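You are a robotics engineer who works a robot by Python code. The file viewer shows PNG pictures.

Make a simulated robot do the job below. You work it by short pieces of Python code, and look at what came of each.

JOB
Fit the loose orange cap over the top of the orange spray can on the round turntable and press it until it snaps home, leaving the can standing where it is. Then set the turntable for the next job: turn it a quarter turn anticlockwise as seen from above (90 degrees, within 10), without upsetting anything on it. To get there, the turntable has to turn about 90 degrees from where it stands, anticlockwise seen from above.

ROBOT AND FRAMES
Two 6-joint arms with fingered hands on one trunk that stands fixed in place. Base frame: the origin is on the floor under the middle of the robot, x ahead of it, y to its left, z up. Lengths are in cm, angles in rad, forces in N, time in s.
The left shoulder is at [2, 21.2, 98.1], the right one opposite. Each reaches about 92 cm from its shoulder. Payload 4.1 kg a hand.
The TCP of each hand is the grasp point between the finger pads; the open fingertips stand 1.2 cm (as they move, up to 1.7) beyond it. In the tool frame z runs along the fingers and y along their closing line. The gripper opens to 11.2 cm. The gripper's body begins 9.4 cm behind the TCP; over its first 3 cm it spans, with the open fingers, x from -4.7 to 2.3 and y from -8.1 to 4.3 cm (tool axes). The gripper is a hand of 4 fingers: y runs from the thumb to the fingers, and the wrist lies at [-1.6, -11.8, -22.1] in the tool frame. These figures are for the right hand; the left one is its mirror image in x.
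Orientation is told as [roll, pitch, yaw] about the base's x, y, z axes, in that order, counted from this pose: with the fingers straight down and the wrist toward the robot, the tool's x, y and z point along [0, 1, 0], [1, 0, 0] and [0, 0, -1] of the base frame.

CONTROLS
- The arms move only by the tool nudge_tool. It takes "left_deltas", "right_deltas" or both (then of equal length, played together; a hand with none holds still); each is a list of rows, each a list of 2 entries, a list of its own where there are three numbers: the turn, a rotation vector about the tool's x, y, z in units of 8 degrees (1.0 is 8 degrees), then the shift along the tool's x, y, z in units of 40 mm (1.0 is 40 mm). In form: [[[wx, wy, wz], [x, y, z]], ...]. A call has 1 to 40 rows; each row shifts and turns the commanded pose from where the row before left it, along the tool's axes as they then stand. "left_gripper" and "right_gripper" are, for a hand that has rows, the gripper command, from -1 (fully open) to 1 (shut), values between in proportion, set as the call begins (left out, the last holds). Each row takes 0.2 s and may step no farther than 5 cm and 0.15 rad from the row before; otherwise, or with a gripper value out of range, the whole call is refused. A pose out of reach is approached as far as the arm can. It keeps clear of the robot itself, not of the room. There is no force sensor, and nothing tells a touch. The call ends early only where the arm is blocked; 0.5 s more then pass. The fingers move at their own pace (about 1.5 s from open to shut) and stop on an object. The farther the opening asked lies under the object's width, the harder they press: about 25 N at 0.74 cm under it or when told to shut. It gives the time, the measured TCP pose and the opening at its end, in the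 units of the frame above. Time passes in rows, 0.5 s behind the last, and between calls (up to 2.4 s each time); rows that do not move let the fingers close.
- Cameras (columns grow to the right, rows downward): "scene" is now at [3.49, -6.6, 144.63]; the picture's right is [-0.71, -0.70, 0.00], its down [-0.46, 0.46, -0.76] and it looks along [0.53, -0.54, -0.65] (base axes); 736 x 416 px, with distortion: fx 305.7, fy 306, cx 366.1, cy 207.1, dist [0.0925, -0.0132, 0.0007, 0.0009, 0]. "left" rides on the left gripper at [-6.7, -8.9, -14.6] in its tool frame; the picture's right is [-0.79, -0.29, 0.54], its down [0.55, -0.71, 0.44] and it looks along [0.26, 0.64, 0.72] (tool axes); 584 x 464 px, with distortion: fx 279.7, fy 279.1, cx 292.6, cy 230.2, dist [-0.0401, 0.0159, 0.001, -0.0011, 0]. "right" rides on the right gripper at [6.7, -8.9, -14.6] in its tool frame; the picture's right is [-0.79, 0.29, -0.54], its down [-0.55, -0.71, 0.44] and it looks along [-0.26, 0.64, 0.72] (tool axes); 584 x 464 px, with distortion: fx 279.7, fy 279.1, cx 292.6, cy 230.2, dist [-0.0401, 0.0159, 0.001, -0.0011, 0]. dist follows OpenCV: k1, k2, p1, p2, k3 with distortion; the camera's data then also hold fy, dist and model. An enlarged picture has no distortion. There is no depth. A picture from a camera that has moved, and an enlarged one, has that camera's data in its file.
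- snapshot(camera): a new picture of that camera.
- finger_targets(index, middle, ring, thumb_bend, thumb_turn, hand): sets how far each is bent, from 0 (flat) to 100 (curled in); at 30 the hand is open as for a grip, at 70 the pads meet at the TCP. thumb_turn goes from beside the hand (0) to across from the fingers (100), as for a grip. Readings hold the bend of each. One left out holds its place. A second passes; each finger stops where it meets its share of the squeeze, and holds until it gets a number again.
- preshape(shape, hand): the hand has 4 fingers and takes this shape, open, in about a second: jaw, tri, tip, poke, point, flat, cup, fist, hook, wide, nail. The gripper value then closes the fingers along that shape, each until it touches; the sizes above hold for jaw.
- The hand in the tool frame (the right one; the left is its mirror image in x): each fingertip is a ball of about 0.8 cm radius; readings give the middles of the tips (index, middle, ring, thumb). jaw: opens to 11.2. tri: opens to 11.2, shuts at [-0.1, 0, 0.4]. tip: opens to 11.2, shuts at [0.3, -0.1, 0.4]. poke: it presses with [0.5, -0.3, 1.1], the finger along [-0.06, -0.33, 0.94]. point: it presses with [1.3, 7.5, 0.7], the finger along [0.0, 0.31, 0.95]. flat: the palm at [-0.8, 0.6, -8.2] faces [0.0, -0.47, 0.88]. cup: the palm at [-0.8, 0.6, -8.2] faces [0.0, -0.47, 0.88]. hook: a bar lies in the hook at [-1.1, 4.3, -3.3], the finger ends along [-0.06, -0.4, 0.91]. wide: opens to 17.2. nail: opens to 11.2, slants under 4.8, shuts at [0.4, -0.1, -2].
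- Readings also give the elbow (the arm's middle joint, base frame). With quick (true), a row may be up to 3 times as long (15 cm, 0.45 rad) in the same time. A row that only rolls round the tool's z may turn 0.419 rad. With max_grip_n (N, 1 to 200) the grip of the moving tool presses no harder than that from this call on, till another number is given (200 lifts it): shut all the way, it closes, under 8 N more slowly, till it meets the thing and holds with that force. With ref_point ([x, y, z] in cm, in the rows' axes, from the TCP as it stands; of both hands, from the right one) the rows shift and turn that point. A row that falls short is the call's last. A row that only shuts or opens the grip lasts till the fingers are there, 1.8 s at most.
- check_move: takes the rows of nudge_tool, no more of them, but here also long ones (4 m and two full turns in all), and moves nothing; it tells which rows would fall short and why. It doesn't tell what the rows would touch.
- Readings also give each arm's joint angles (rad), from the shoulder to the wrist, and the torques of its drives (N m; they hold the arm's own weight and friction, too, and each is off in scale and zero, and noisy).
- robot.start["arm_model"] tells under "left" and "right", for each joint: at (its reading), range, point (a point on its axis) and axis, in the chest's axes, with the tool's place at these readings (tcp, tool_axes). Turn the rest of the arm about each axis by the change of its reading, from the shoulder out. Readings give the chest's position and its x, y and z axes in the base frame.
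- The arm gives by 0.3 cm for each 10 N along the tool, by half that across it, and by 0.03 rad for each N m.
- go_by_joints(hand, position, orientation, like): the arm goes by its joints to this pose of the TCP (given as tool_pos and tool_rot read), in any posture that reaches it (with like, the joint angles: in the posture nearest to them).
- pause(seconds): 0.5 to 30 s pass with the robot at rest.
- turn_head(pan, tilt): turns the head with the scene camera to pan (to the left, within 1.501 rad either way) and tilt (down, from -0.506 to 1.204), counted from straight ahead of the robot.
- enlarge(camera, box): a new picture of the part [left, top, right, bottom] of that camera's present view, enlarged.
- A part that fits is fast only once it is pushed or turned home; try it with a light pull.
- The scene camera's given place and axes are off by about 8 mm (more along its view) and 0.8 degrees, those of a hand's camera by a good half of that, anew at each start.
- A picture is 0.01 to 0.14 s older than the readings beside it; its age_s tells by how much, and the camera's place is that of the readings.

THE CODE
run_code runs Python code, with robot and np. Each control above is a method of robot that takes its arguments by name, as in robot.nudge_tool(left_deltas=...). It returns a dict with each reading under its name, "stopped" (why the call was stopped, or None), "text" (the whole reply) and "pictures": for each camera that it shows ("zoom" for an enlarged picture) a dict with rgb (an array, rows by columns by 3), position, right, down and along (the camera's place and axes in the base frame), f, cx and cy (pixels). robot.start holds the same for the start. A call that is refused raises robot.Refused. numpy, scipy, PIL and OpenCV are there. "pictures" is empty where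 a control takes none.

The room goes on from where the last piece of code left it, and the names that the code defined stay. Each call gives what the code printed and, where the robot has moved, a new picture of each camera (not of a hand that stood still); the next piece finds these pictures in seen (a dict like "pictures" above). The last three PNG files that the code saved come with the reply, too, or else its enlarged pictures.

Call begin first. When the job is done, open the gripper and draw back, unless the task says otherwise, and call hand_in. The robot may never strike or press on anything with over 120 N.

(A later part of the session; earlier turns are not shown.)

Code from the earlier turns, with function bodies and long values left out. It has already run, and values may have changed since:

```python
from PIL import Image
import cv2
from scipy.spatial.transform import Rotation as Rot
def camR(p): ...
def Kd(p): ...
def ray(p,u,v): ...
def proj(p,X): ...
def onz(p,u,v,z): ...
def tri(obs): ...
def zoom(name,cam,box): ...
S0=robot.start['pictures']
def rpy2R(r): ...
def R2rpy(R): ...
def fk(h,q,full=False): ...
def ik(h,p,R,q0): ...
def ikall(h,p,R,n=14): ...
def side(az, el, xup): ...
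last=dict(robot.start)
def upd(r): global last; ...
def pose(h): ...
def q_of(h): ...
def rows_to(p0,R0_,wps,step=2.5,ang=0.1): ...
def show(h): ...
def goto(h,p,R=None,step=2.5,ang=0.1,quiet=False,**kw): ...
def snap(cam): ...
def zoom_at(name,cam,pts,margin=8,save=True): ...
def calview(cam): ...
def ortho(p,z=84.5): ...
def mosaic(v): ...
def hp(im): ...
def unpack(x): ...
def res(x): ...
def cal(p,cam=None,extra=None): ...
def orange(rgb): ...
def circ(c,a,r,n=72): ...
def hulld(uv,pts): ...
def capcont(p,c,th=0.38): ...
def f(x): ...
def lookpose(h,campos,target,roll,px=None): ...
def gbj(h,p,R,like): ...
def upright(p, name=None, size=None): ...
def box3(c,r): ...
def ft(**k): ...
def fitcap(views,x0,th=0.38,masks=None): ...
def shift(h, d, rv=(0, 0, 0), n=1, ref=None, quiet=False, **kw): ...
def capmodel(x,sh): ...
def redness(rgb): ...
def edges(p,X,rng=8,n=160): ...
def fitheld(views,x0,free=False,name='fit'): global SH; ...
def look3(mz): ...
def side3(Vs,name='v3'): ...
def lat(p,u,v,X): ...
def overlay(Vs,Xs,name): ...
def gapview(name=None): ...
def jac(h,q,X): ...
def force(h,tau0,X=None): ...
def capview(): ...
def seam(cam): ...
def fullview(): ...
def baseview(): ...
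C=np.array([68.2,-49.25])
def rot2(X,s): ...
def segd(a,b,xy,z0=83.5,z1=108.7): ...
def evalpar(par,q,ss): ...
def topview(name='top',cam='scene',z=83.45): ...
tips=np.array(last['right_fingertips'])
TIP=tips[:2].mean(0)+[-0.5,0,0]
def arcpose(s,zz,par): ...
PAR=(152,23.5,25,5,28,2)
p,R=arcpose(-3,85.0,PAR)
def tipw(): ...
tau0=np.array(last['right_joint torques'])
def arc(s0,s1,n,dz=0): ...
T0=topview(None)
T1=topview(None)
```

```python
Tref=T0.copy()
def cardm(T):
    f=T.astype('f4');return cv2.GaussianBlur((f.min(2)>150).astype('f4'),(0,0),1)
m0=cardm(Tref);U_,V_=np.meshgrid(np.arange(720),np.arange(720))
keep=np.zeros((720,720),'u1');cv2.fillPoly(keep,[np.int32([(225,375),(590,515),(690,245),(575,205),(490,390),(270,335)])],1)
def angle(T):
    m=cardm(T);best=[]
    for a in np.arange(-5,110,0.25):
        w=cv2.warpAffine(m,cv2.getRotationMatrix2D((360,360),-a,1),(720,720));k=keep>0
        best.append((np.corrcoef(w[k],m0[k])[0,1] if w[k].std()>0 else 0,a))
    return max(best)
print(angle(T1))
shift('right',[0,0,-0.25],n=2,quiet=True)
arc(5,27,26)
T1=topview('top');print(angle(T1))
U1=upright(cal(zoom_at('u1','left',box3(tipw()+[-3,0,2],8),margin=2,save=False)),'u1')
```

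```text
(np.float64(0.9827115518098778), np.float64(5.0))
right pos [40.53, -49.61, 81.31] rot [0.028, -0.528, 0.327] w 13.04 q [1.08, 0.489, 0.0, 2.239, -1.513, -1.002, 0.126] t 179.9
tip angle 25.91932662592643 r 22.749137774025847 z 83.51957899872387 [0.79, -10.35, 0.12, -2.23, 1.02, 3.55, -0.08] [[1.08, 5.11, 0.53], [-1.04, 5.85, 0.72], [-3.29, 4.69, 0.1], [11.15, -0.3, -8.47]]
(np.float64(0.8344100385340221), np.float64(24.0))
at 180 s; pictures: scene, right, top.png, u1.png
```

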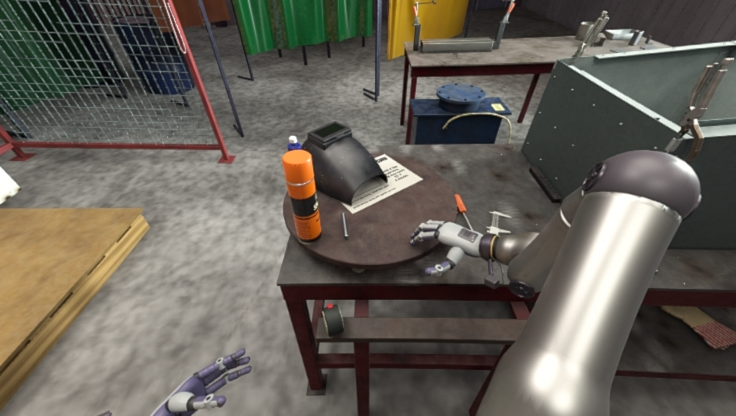

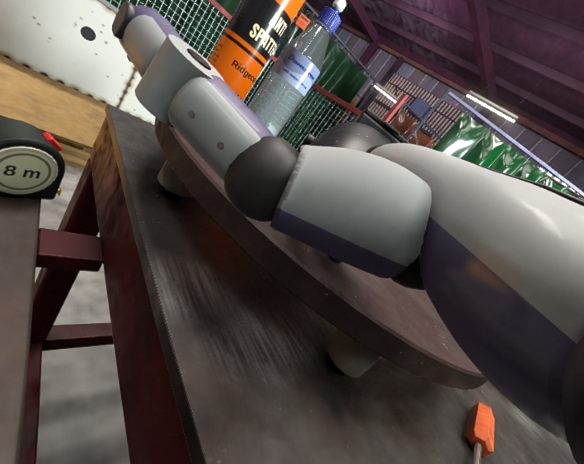

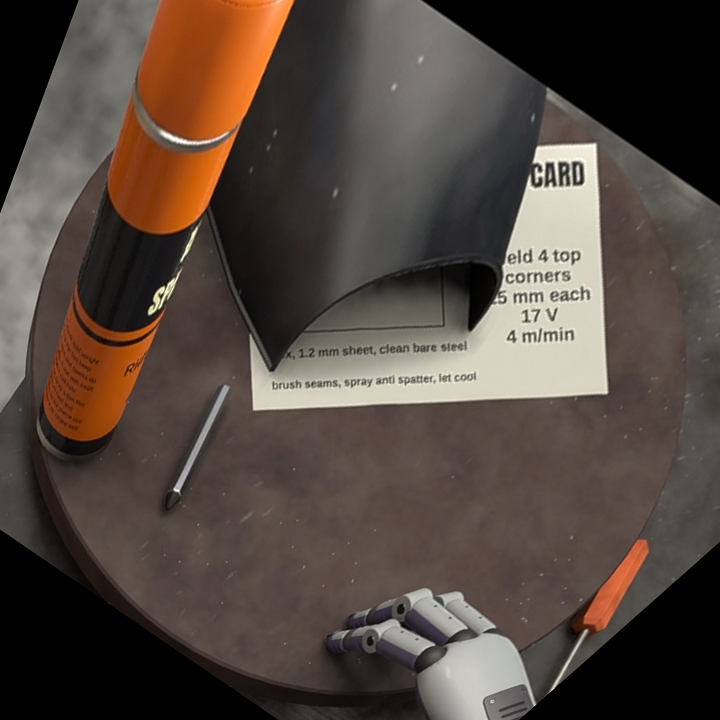

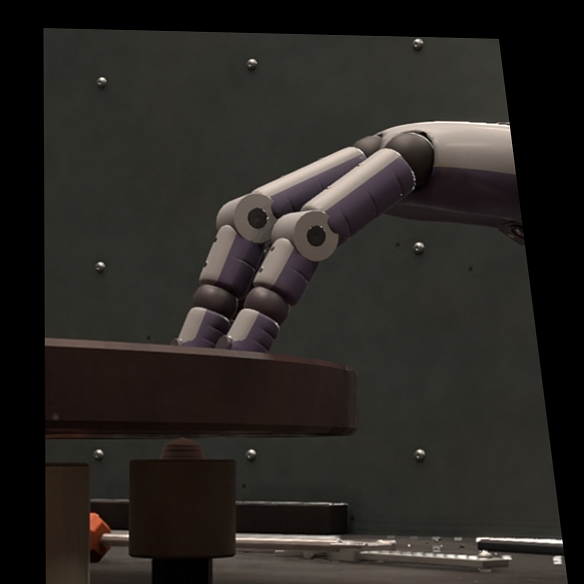

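```python
arc(27,53,30,dz=-0.15)
T1=topview('top');print(angle(T1))
```

```text
right pos [42.41, -59.59, 81.29] rot [0.025, -0.526, 0.227] w 13.1 q [1.143, 0.59, 0.0, 1.916, -1.597, -1.009, 0.367] t 186.4
tip angle 53.1653565682488 r 22.70766282710107 z 83.51762817207519 [0.27, -10.83, 0.23, -1.68, -0.19, 3.37, 0.07] [[1.07, 5.2, 0.46], [-1.13, 6.13, 0.94], [-3.36, 4.69, 0.21], [11.22, -0.39, -8.57]]
(np.float64(0.6624099682493552), np.float64(48.0))
at 186 s; pictures: scene, right, top.png
```

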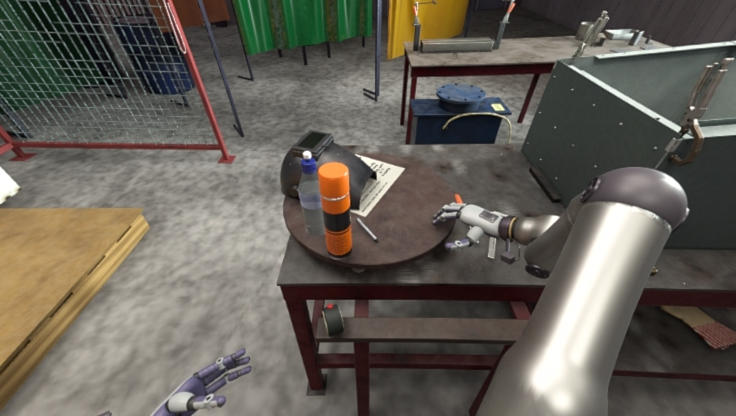

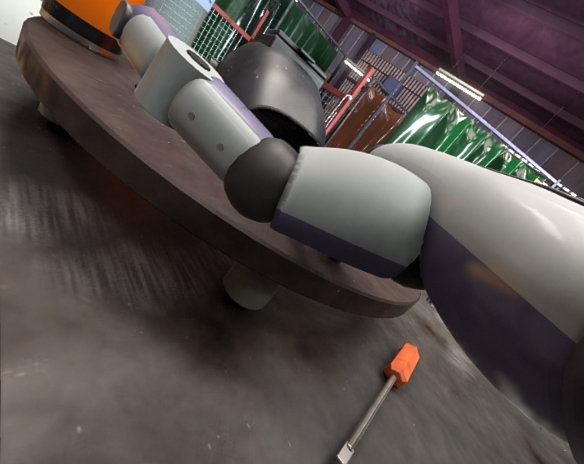

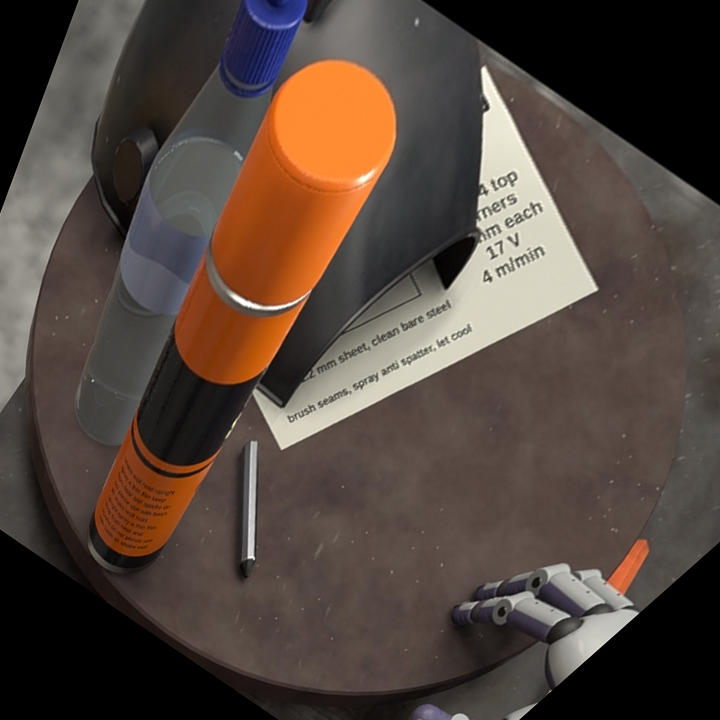

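```python
arc(53,77,28,dz=-0.1)
T1=topview('top');print(angle(T1))
```

```text
right pos [48.29, -67.03, 81.33] rot [0.03, -0.527, 0.137] w 13.04 q [1.1, 0.74, 0.0, 1.548, -1.627, -0.953, 0.623] t 192.5
tip angle 78.09635799006807 r 22.893625826825858 z 83.4904641381891 [0.78, -12.67, 0.07, -2.06, -0.28, 3.55, -0.09] [[1.09, 5.04, 0.53], [-1.13, 6.13, 0.94], [-3.31, 5.16, 0.35], [11.13, -0.41, -8.45]]
(np.float64(0.17989104857726035), np.float64(48.25))
at 192 s; pictures: scene, right, top.png
```

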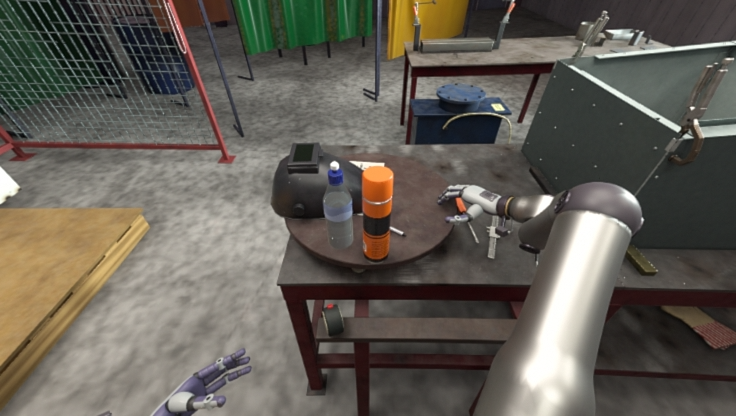

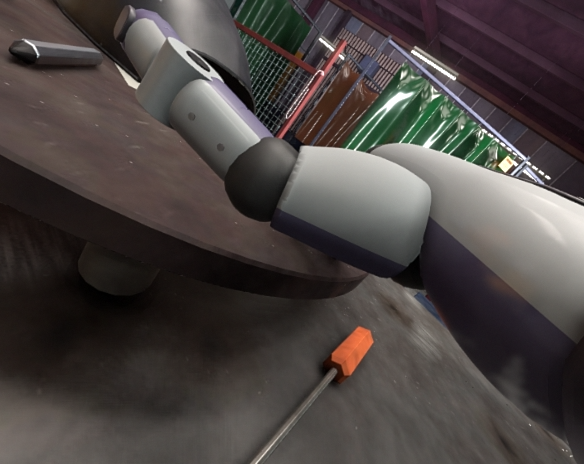

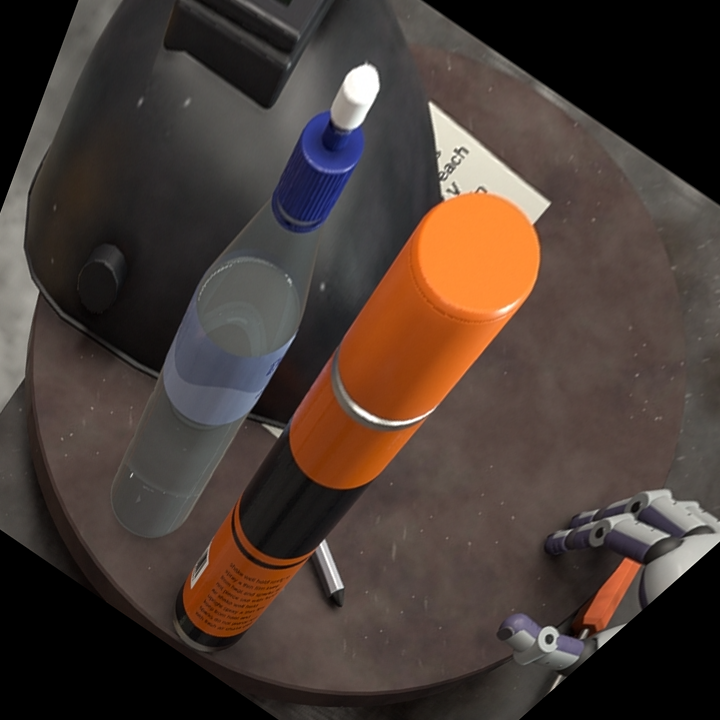

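```python
arc(77,96.5,24,dz=-0.05)
T1=topview('top')
```

```text
right pos [55.11, -70.77, 81.37] rot [0.028, -0.525, 0.06] w 13.12 q [1.021, 0.89, 0.0, 1.21, -1.667, -0.853, 0.853] t 197.8
tip angle 97.9923100782961 r 23.090996411728405 z 83.4583023117399 [-0.13, -13.28, 0.25, -1.99, -0.75, 3.08, -0.08] [[1.09, 5.04, 0.53], [-1.11, 6.0, 1.01], [-3.31, 5.16, 0.35], [11.17, -0.35, -8.68]]
at 198 s; pictures: scene, right, top.png
```

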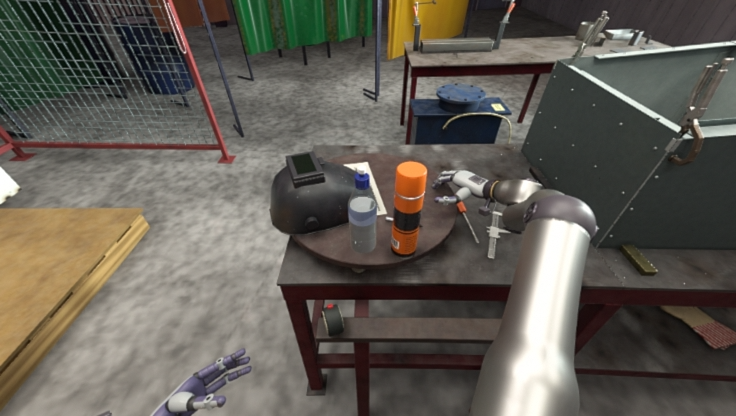

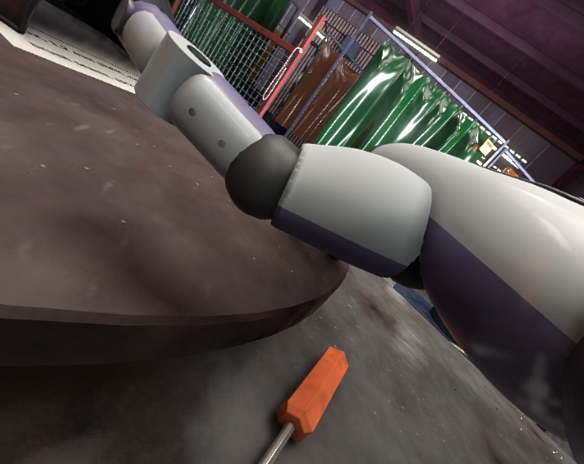

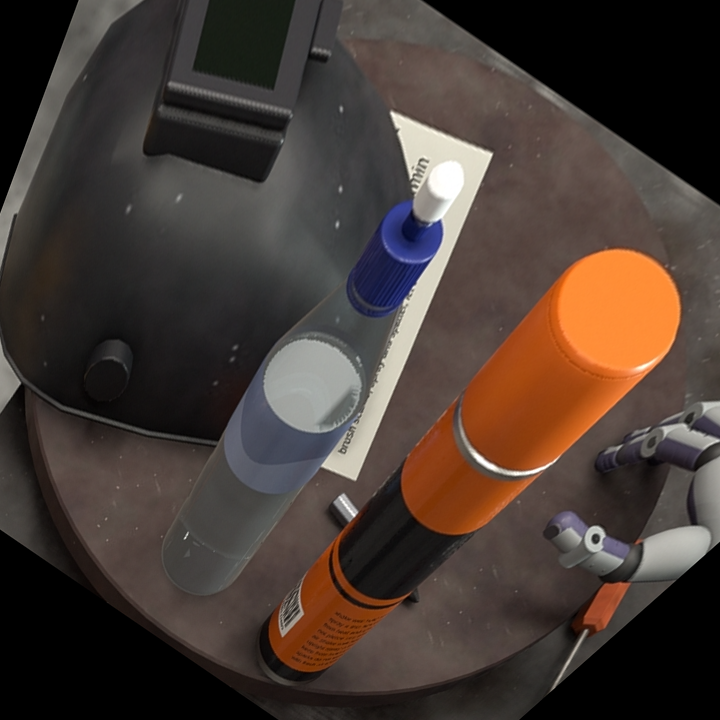

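```python
arc(96.5,98.8,6)
shift('right',[0,0,3.5],n=10)
shift('right',[-2,0,8],n=6)
q=q_of('right');p0,R0_=pose('right');can=rot2([73.1,-25.6],90)
p1=np.array([42,-66,101.]);R1=rpy2R([0,-np.radians(40),np.radians(5)])
for s in np.linspace(0,1,5):
    R=R0_@Rot.from_rotvec(s*Rot.from_matrix(R0_.T@R1).as_rotvec()).as_matrix()
    q,e=ik('right',p0+(p1-p0)*s,R,q);T,A_,J=fk('right',q,True)
    print(np.round(q,2),round(e,2),[round(segd(a,b,can),1) for a,b in((J[1],J[3]),(J[4],J[5]),(J[5],T),(T+A_@[6.7,-8.9,-14.6],T+A_@[11.2,-0.3,-8.6]))])
T1=topview('top')
```

```text
right pos [56.0, -71.21, 81.28] rot [0.027, -0.526, 0.05] w 12.88 q [1.012, 0.911, 0.0, 1.166, -1.669, -0.843, 0.88] t 199.3
tip angle 100.21562617299713 r 23.311884796770542 z 83.41655354871422 [0.68, -13.77, 0.3, -1.9, -0.66, 3.47, -0.08] [[1.09, 4.9, 0.35], [-1.11, 6.0, 1.01], [-3.3, 5.09, 0.4], [11.16, -0.22, -8.49]]
right pos [56.15, -71.23, 83.67] rot [0.038, -0.493, 0.032] w 12.72 q [1.0, 0.866, 0.0, 1.162, -1.742, -0.812, 0.984] t 201.6
right pos [54.23, -71.3, 91.65] rot [0.04, -0.491, 0.032] w 12.71 q [1.014, 0.717, 0.0, 1.197, -1.845, -0.848, 1.129] t 203.3
[ 1.02  0.72  0.    1.19 -1.85 -0.85  1.13] 0.0 [np.float64(29.6), np.float64(27.6), np.float64(28.1), np.float64(17.0)]
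[ 1.05  0.6   0.    1.4  -1.73 -0.89  0.97] 0.0 [np.float64(32.5), np.float64(29.2), np.float64(26.3), np.float64(15.0)]
[ 1.08  0.5   0.    1.55 -1.66 -0.96  0.86] 0.0 [np.float64(35.1), np.float64(31.0), np.float64(24.6), np.float64(13.8)]
[ 1.13  0.41  0.    1.68 -1.61 -1.03  0.78] 0.0 [np.float64(37.5), np.float64(32.9), np.float64(23.0), np.float64(13.6)]
[ 1.18  0.33  0.    1.78 -1.59 -1.12  0.73] 0.0 [np.float64(39.6), np.float64(34.9), np.float64(21.8), np.float64(14.4)]
at 203 s; pictures: scene, right, top.png
```

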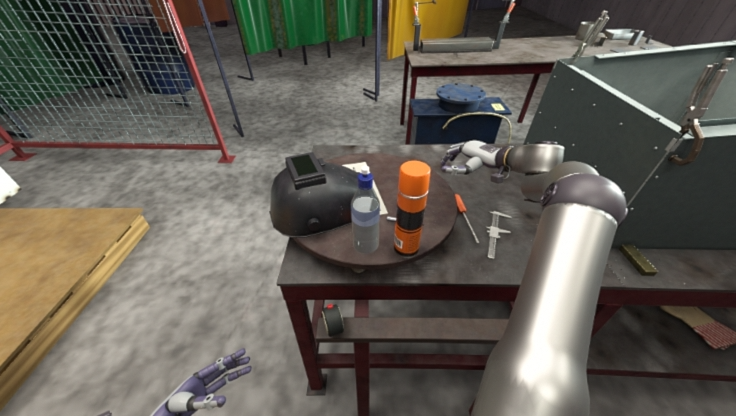

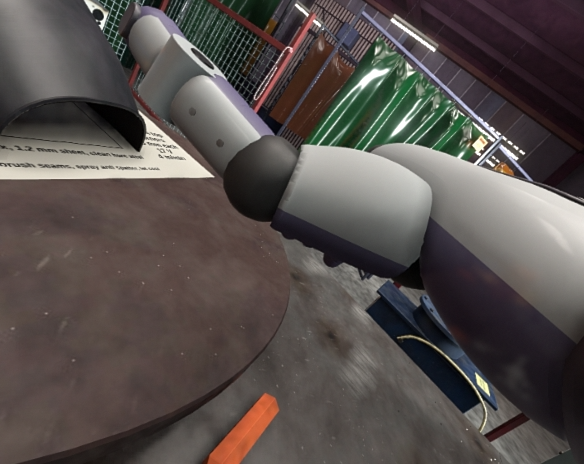

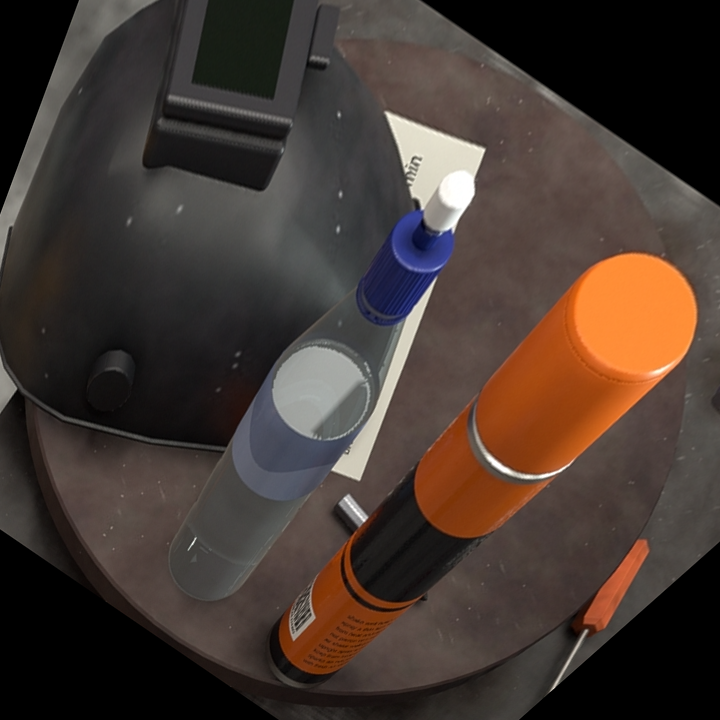

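```python
goto('right',[51,-71,98],rpy2R([0,-np.radians(35),np.radians(0)]),step=1.5,ang=0.06)
upd(robot.preshape(shape='jaw',hand='right'));upd(robot.pause(seconds=2.5))
p1=np.array([40,-68,113.]);R1=rpy2R([0,-np.radians(55),np.radians(-15)]);print(ik('right',p1,R1,q_of('right')))
goto('right',p1,R1,step=2,ang=0.06,right_gripper=-1)
p,R=lookpose('left',np.array([42,20,104.]),[55,-45,95],-80,(410,190));print(ik('left',p,R,q_of('left')))
goto('left',p,R,step=2.5)
CAN=np.r_[rot2([73.1,-25.6],90),103.2]
B=np.vstack([circ(CAN+[0,0,6.5],[0,0,1],4.5,12),circ(CAN-[0,0,3],[0,0,1],4.5,12)])
side3([upright(cal(zoom_at('g',c,B,margin=2,save=False))) for c in ('left','scene')],'final_cap')
U=upright(cal(zoom_at('under','left',np.vstack([circ([*C,80],[0,0,1],29,12),[CAN+[0,0,8]]]),save=False)),'final_side')
# things on the table, start against now
def tab(p):
    xs=np.arange(640)/8;U_,V_=np.meshgrid(xs,xs);G=np.stack([85-V_,-40-U_,np.full_like(U_,75.3)],-1).reshape(-1,3)
    uv=proj(p,G).reshape(640,640,2).astype('f4');return cv2.remap(p['rgb'],uv[...,0],uv[...,1],cv2.INTER_CUBIC)
Image.fromarray(np.hstack([tab(cal(S0['scene'],'scene')),tab(cal(snap('scene'),'scene'))])).save('table.png')
T1=topview(None);m=cardm(T1)
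print(last['right_width'],last['left_width'])
```

```text
right pos [50.88, -70.93, 98.12] rot [-0.007, -0.61, 0.005] w 12.69 q [1.037, 0.529, 0.0, 1.447, -1.623, -0.873, 0.913] t 204.6
  err [-0.12  0.07  0.12] [-0.329  0.049  0.057]
(array([ 1.101,  0.084,  0.   ,  1.99 , -1.067, -1.041,  0.543]), np.float64(5.551379368645845e-14))
right pos [40.05, -68.15, 112.68] rot [0.0, -0.959, -0.267] w 11.0 q [1.1, 0.087, 0.0, 1.99, -1.058, -1.038, 0.536] t 210.3
  err [ 0.05 -0.15 -0.32] [ 0.014  0.051 -0.298]
(array([ 0.157,  0.634,  0.   ,  1.955,  1.244,  1.03 , -0.581]), np.float64(1.8197949540283568e-14))
left pos [40.26, 4.59, 94.25] rot [-1.579, 0.489, -0.415] w 11.17 q [0.154, 0.628, 0.0, 1.96, 1.248, 1.023, -0.578] t 212.4
  err [-0.048 -0.122  0.21 ] [0.109 0.183 0.305]
11.0 11.17
at 212 s; pictures: scene, right, left, final_cap.png, final_side.png, table.png
```

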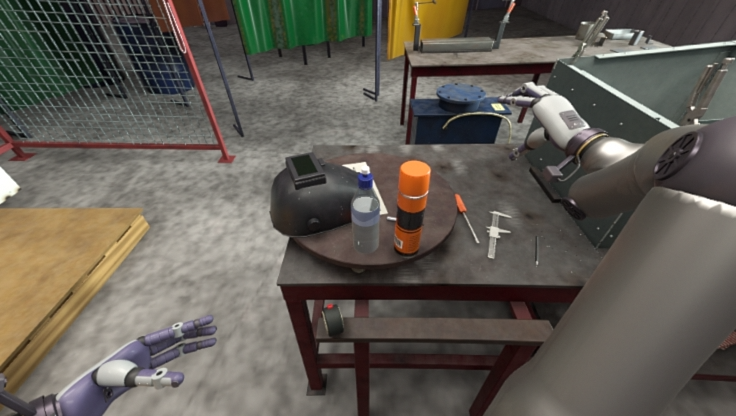

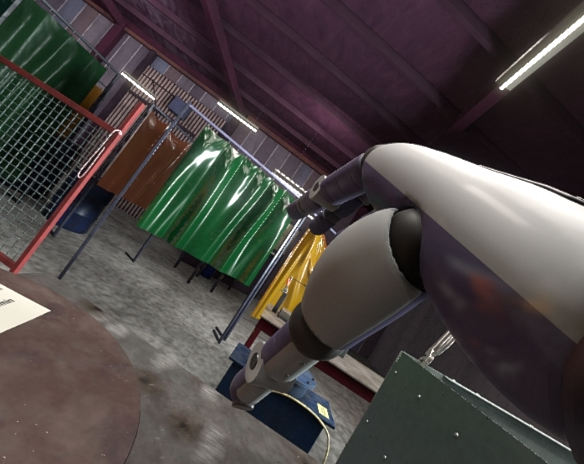

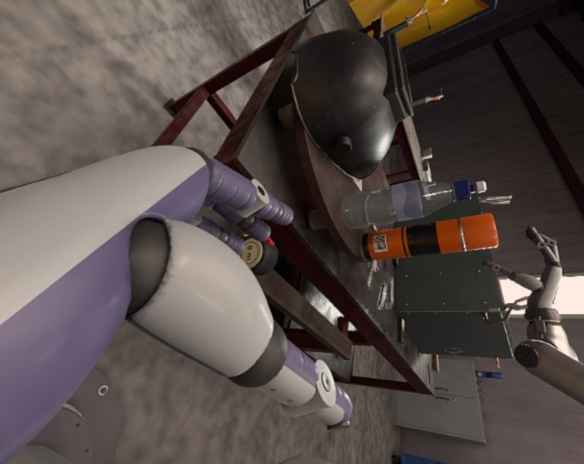

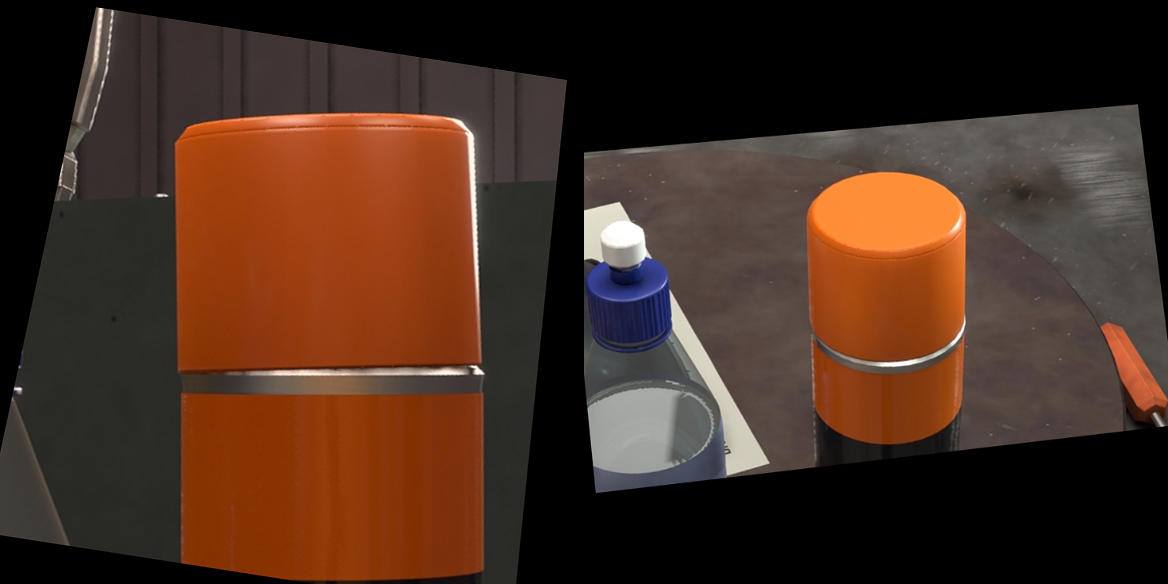

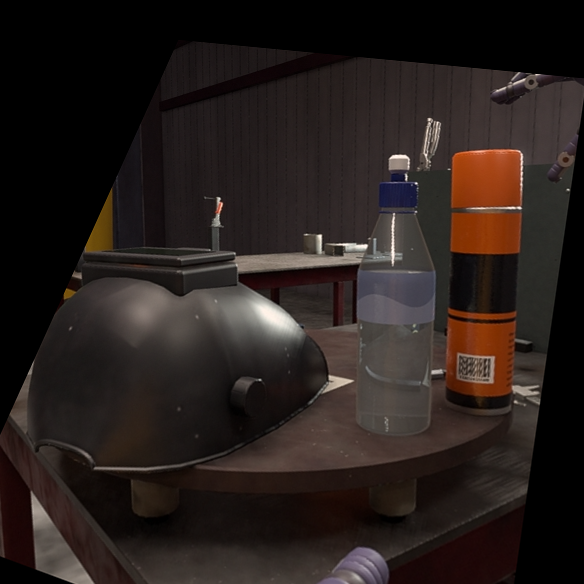

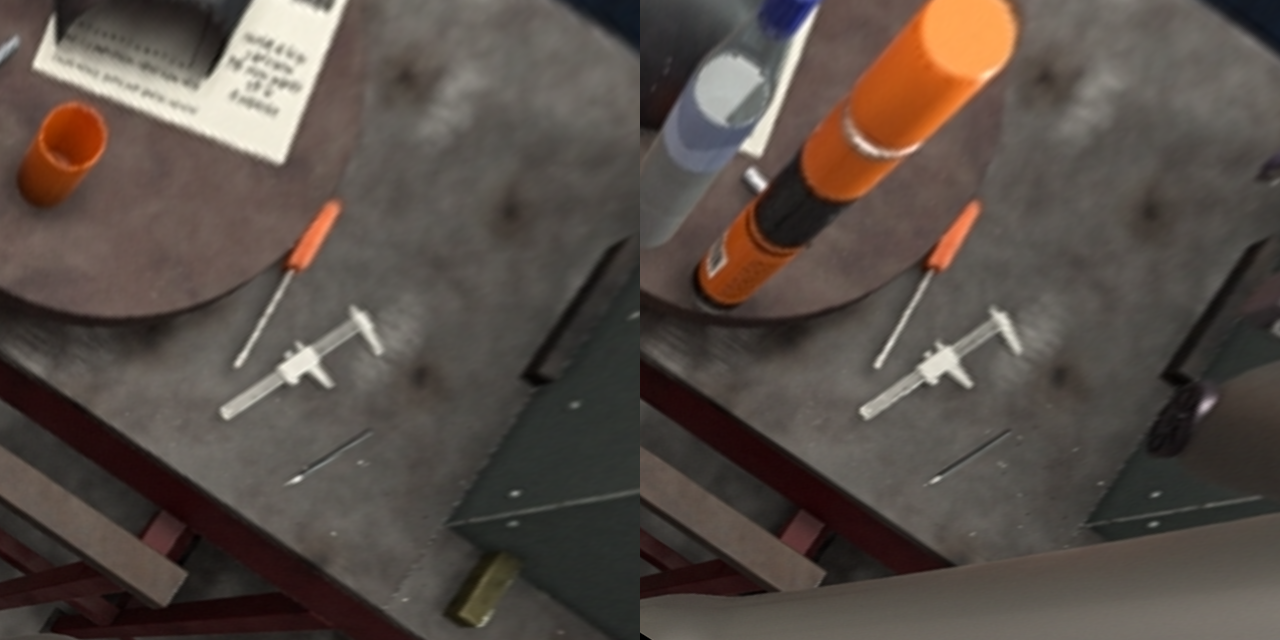

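Request:
hand_in()

```text
Handed in.
```

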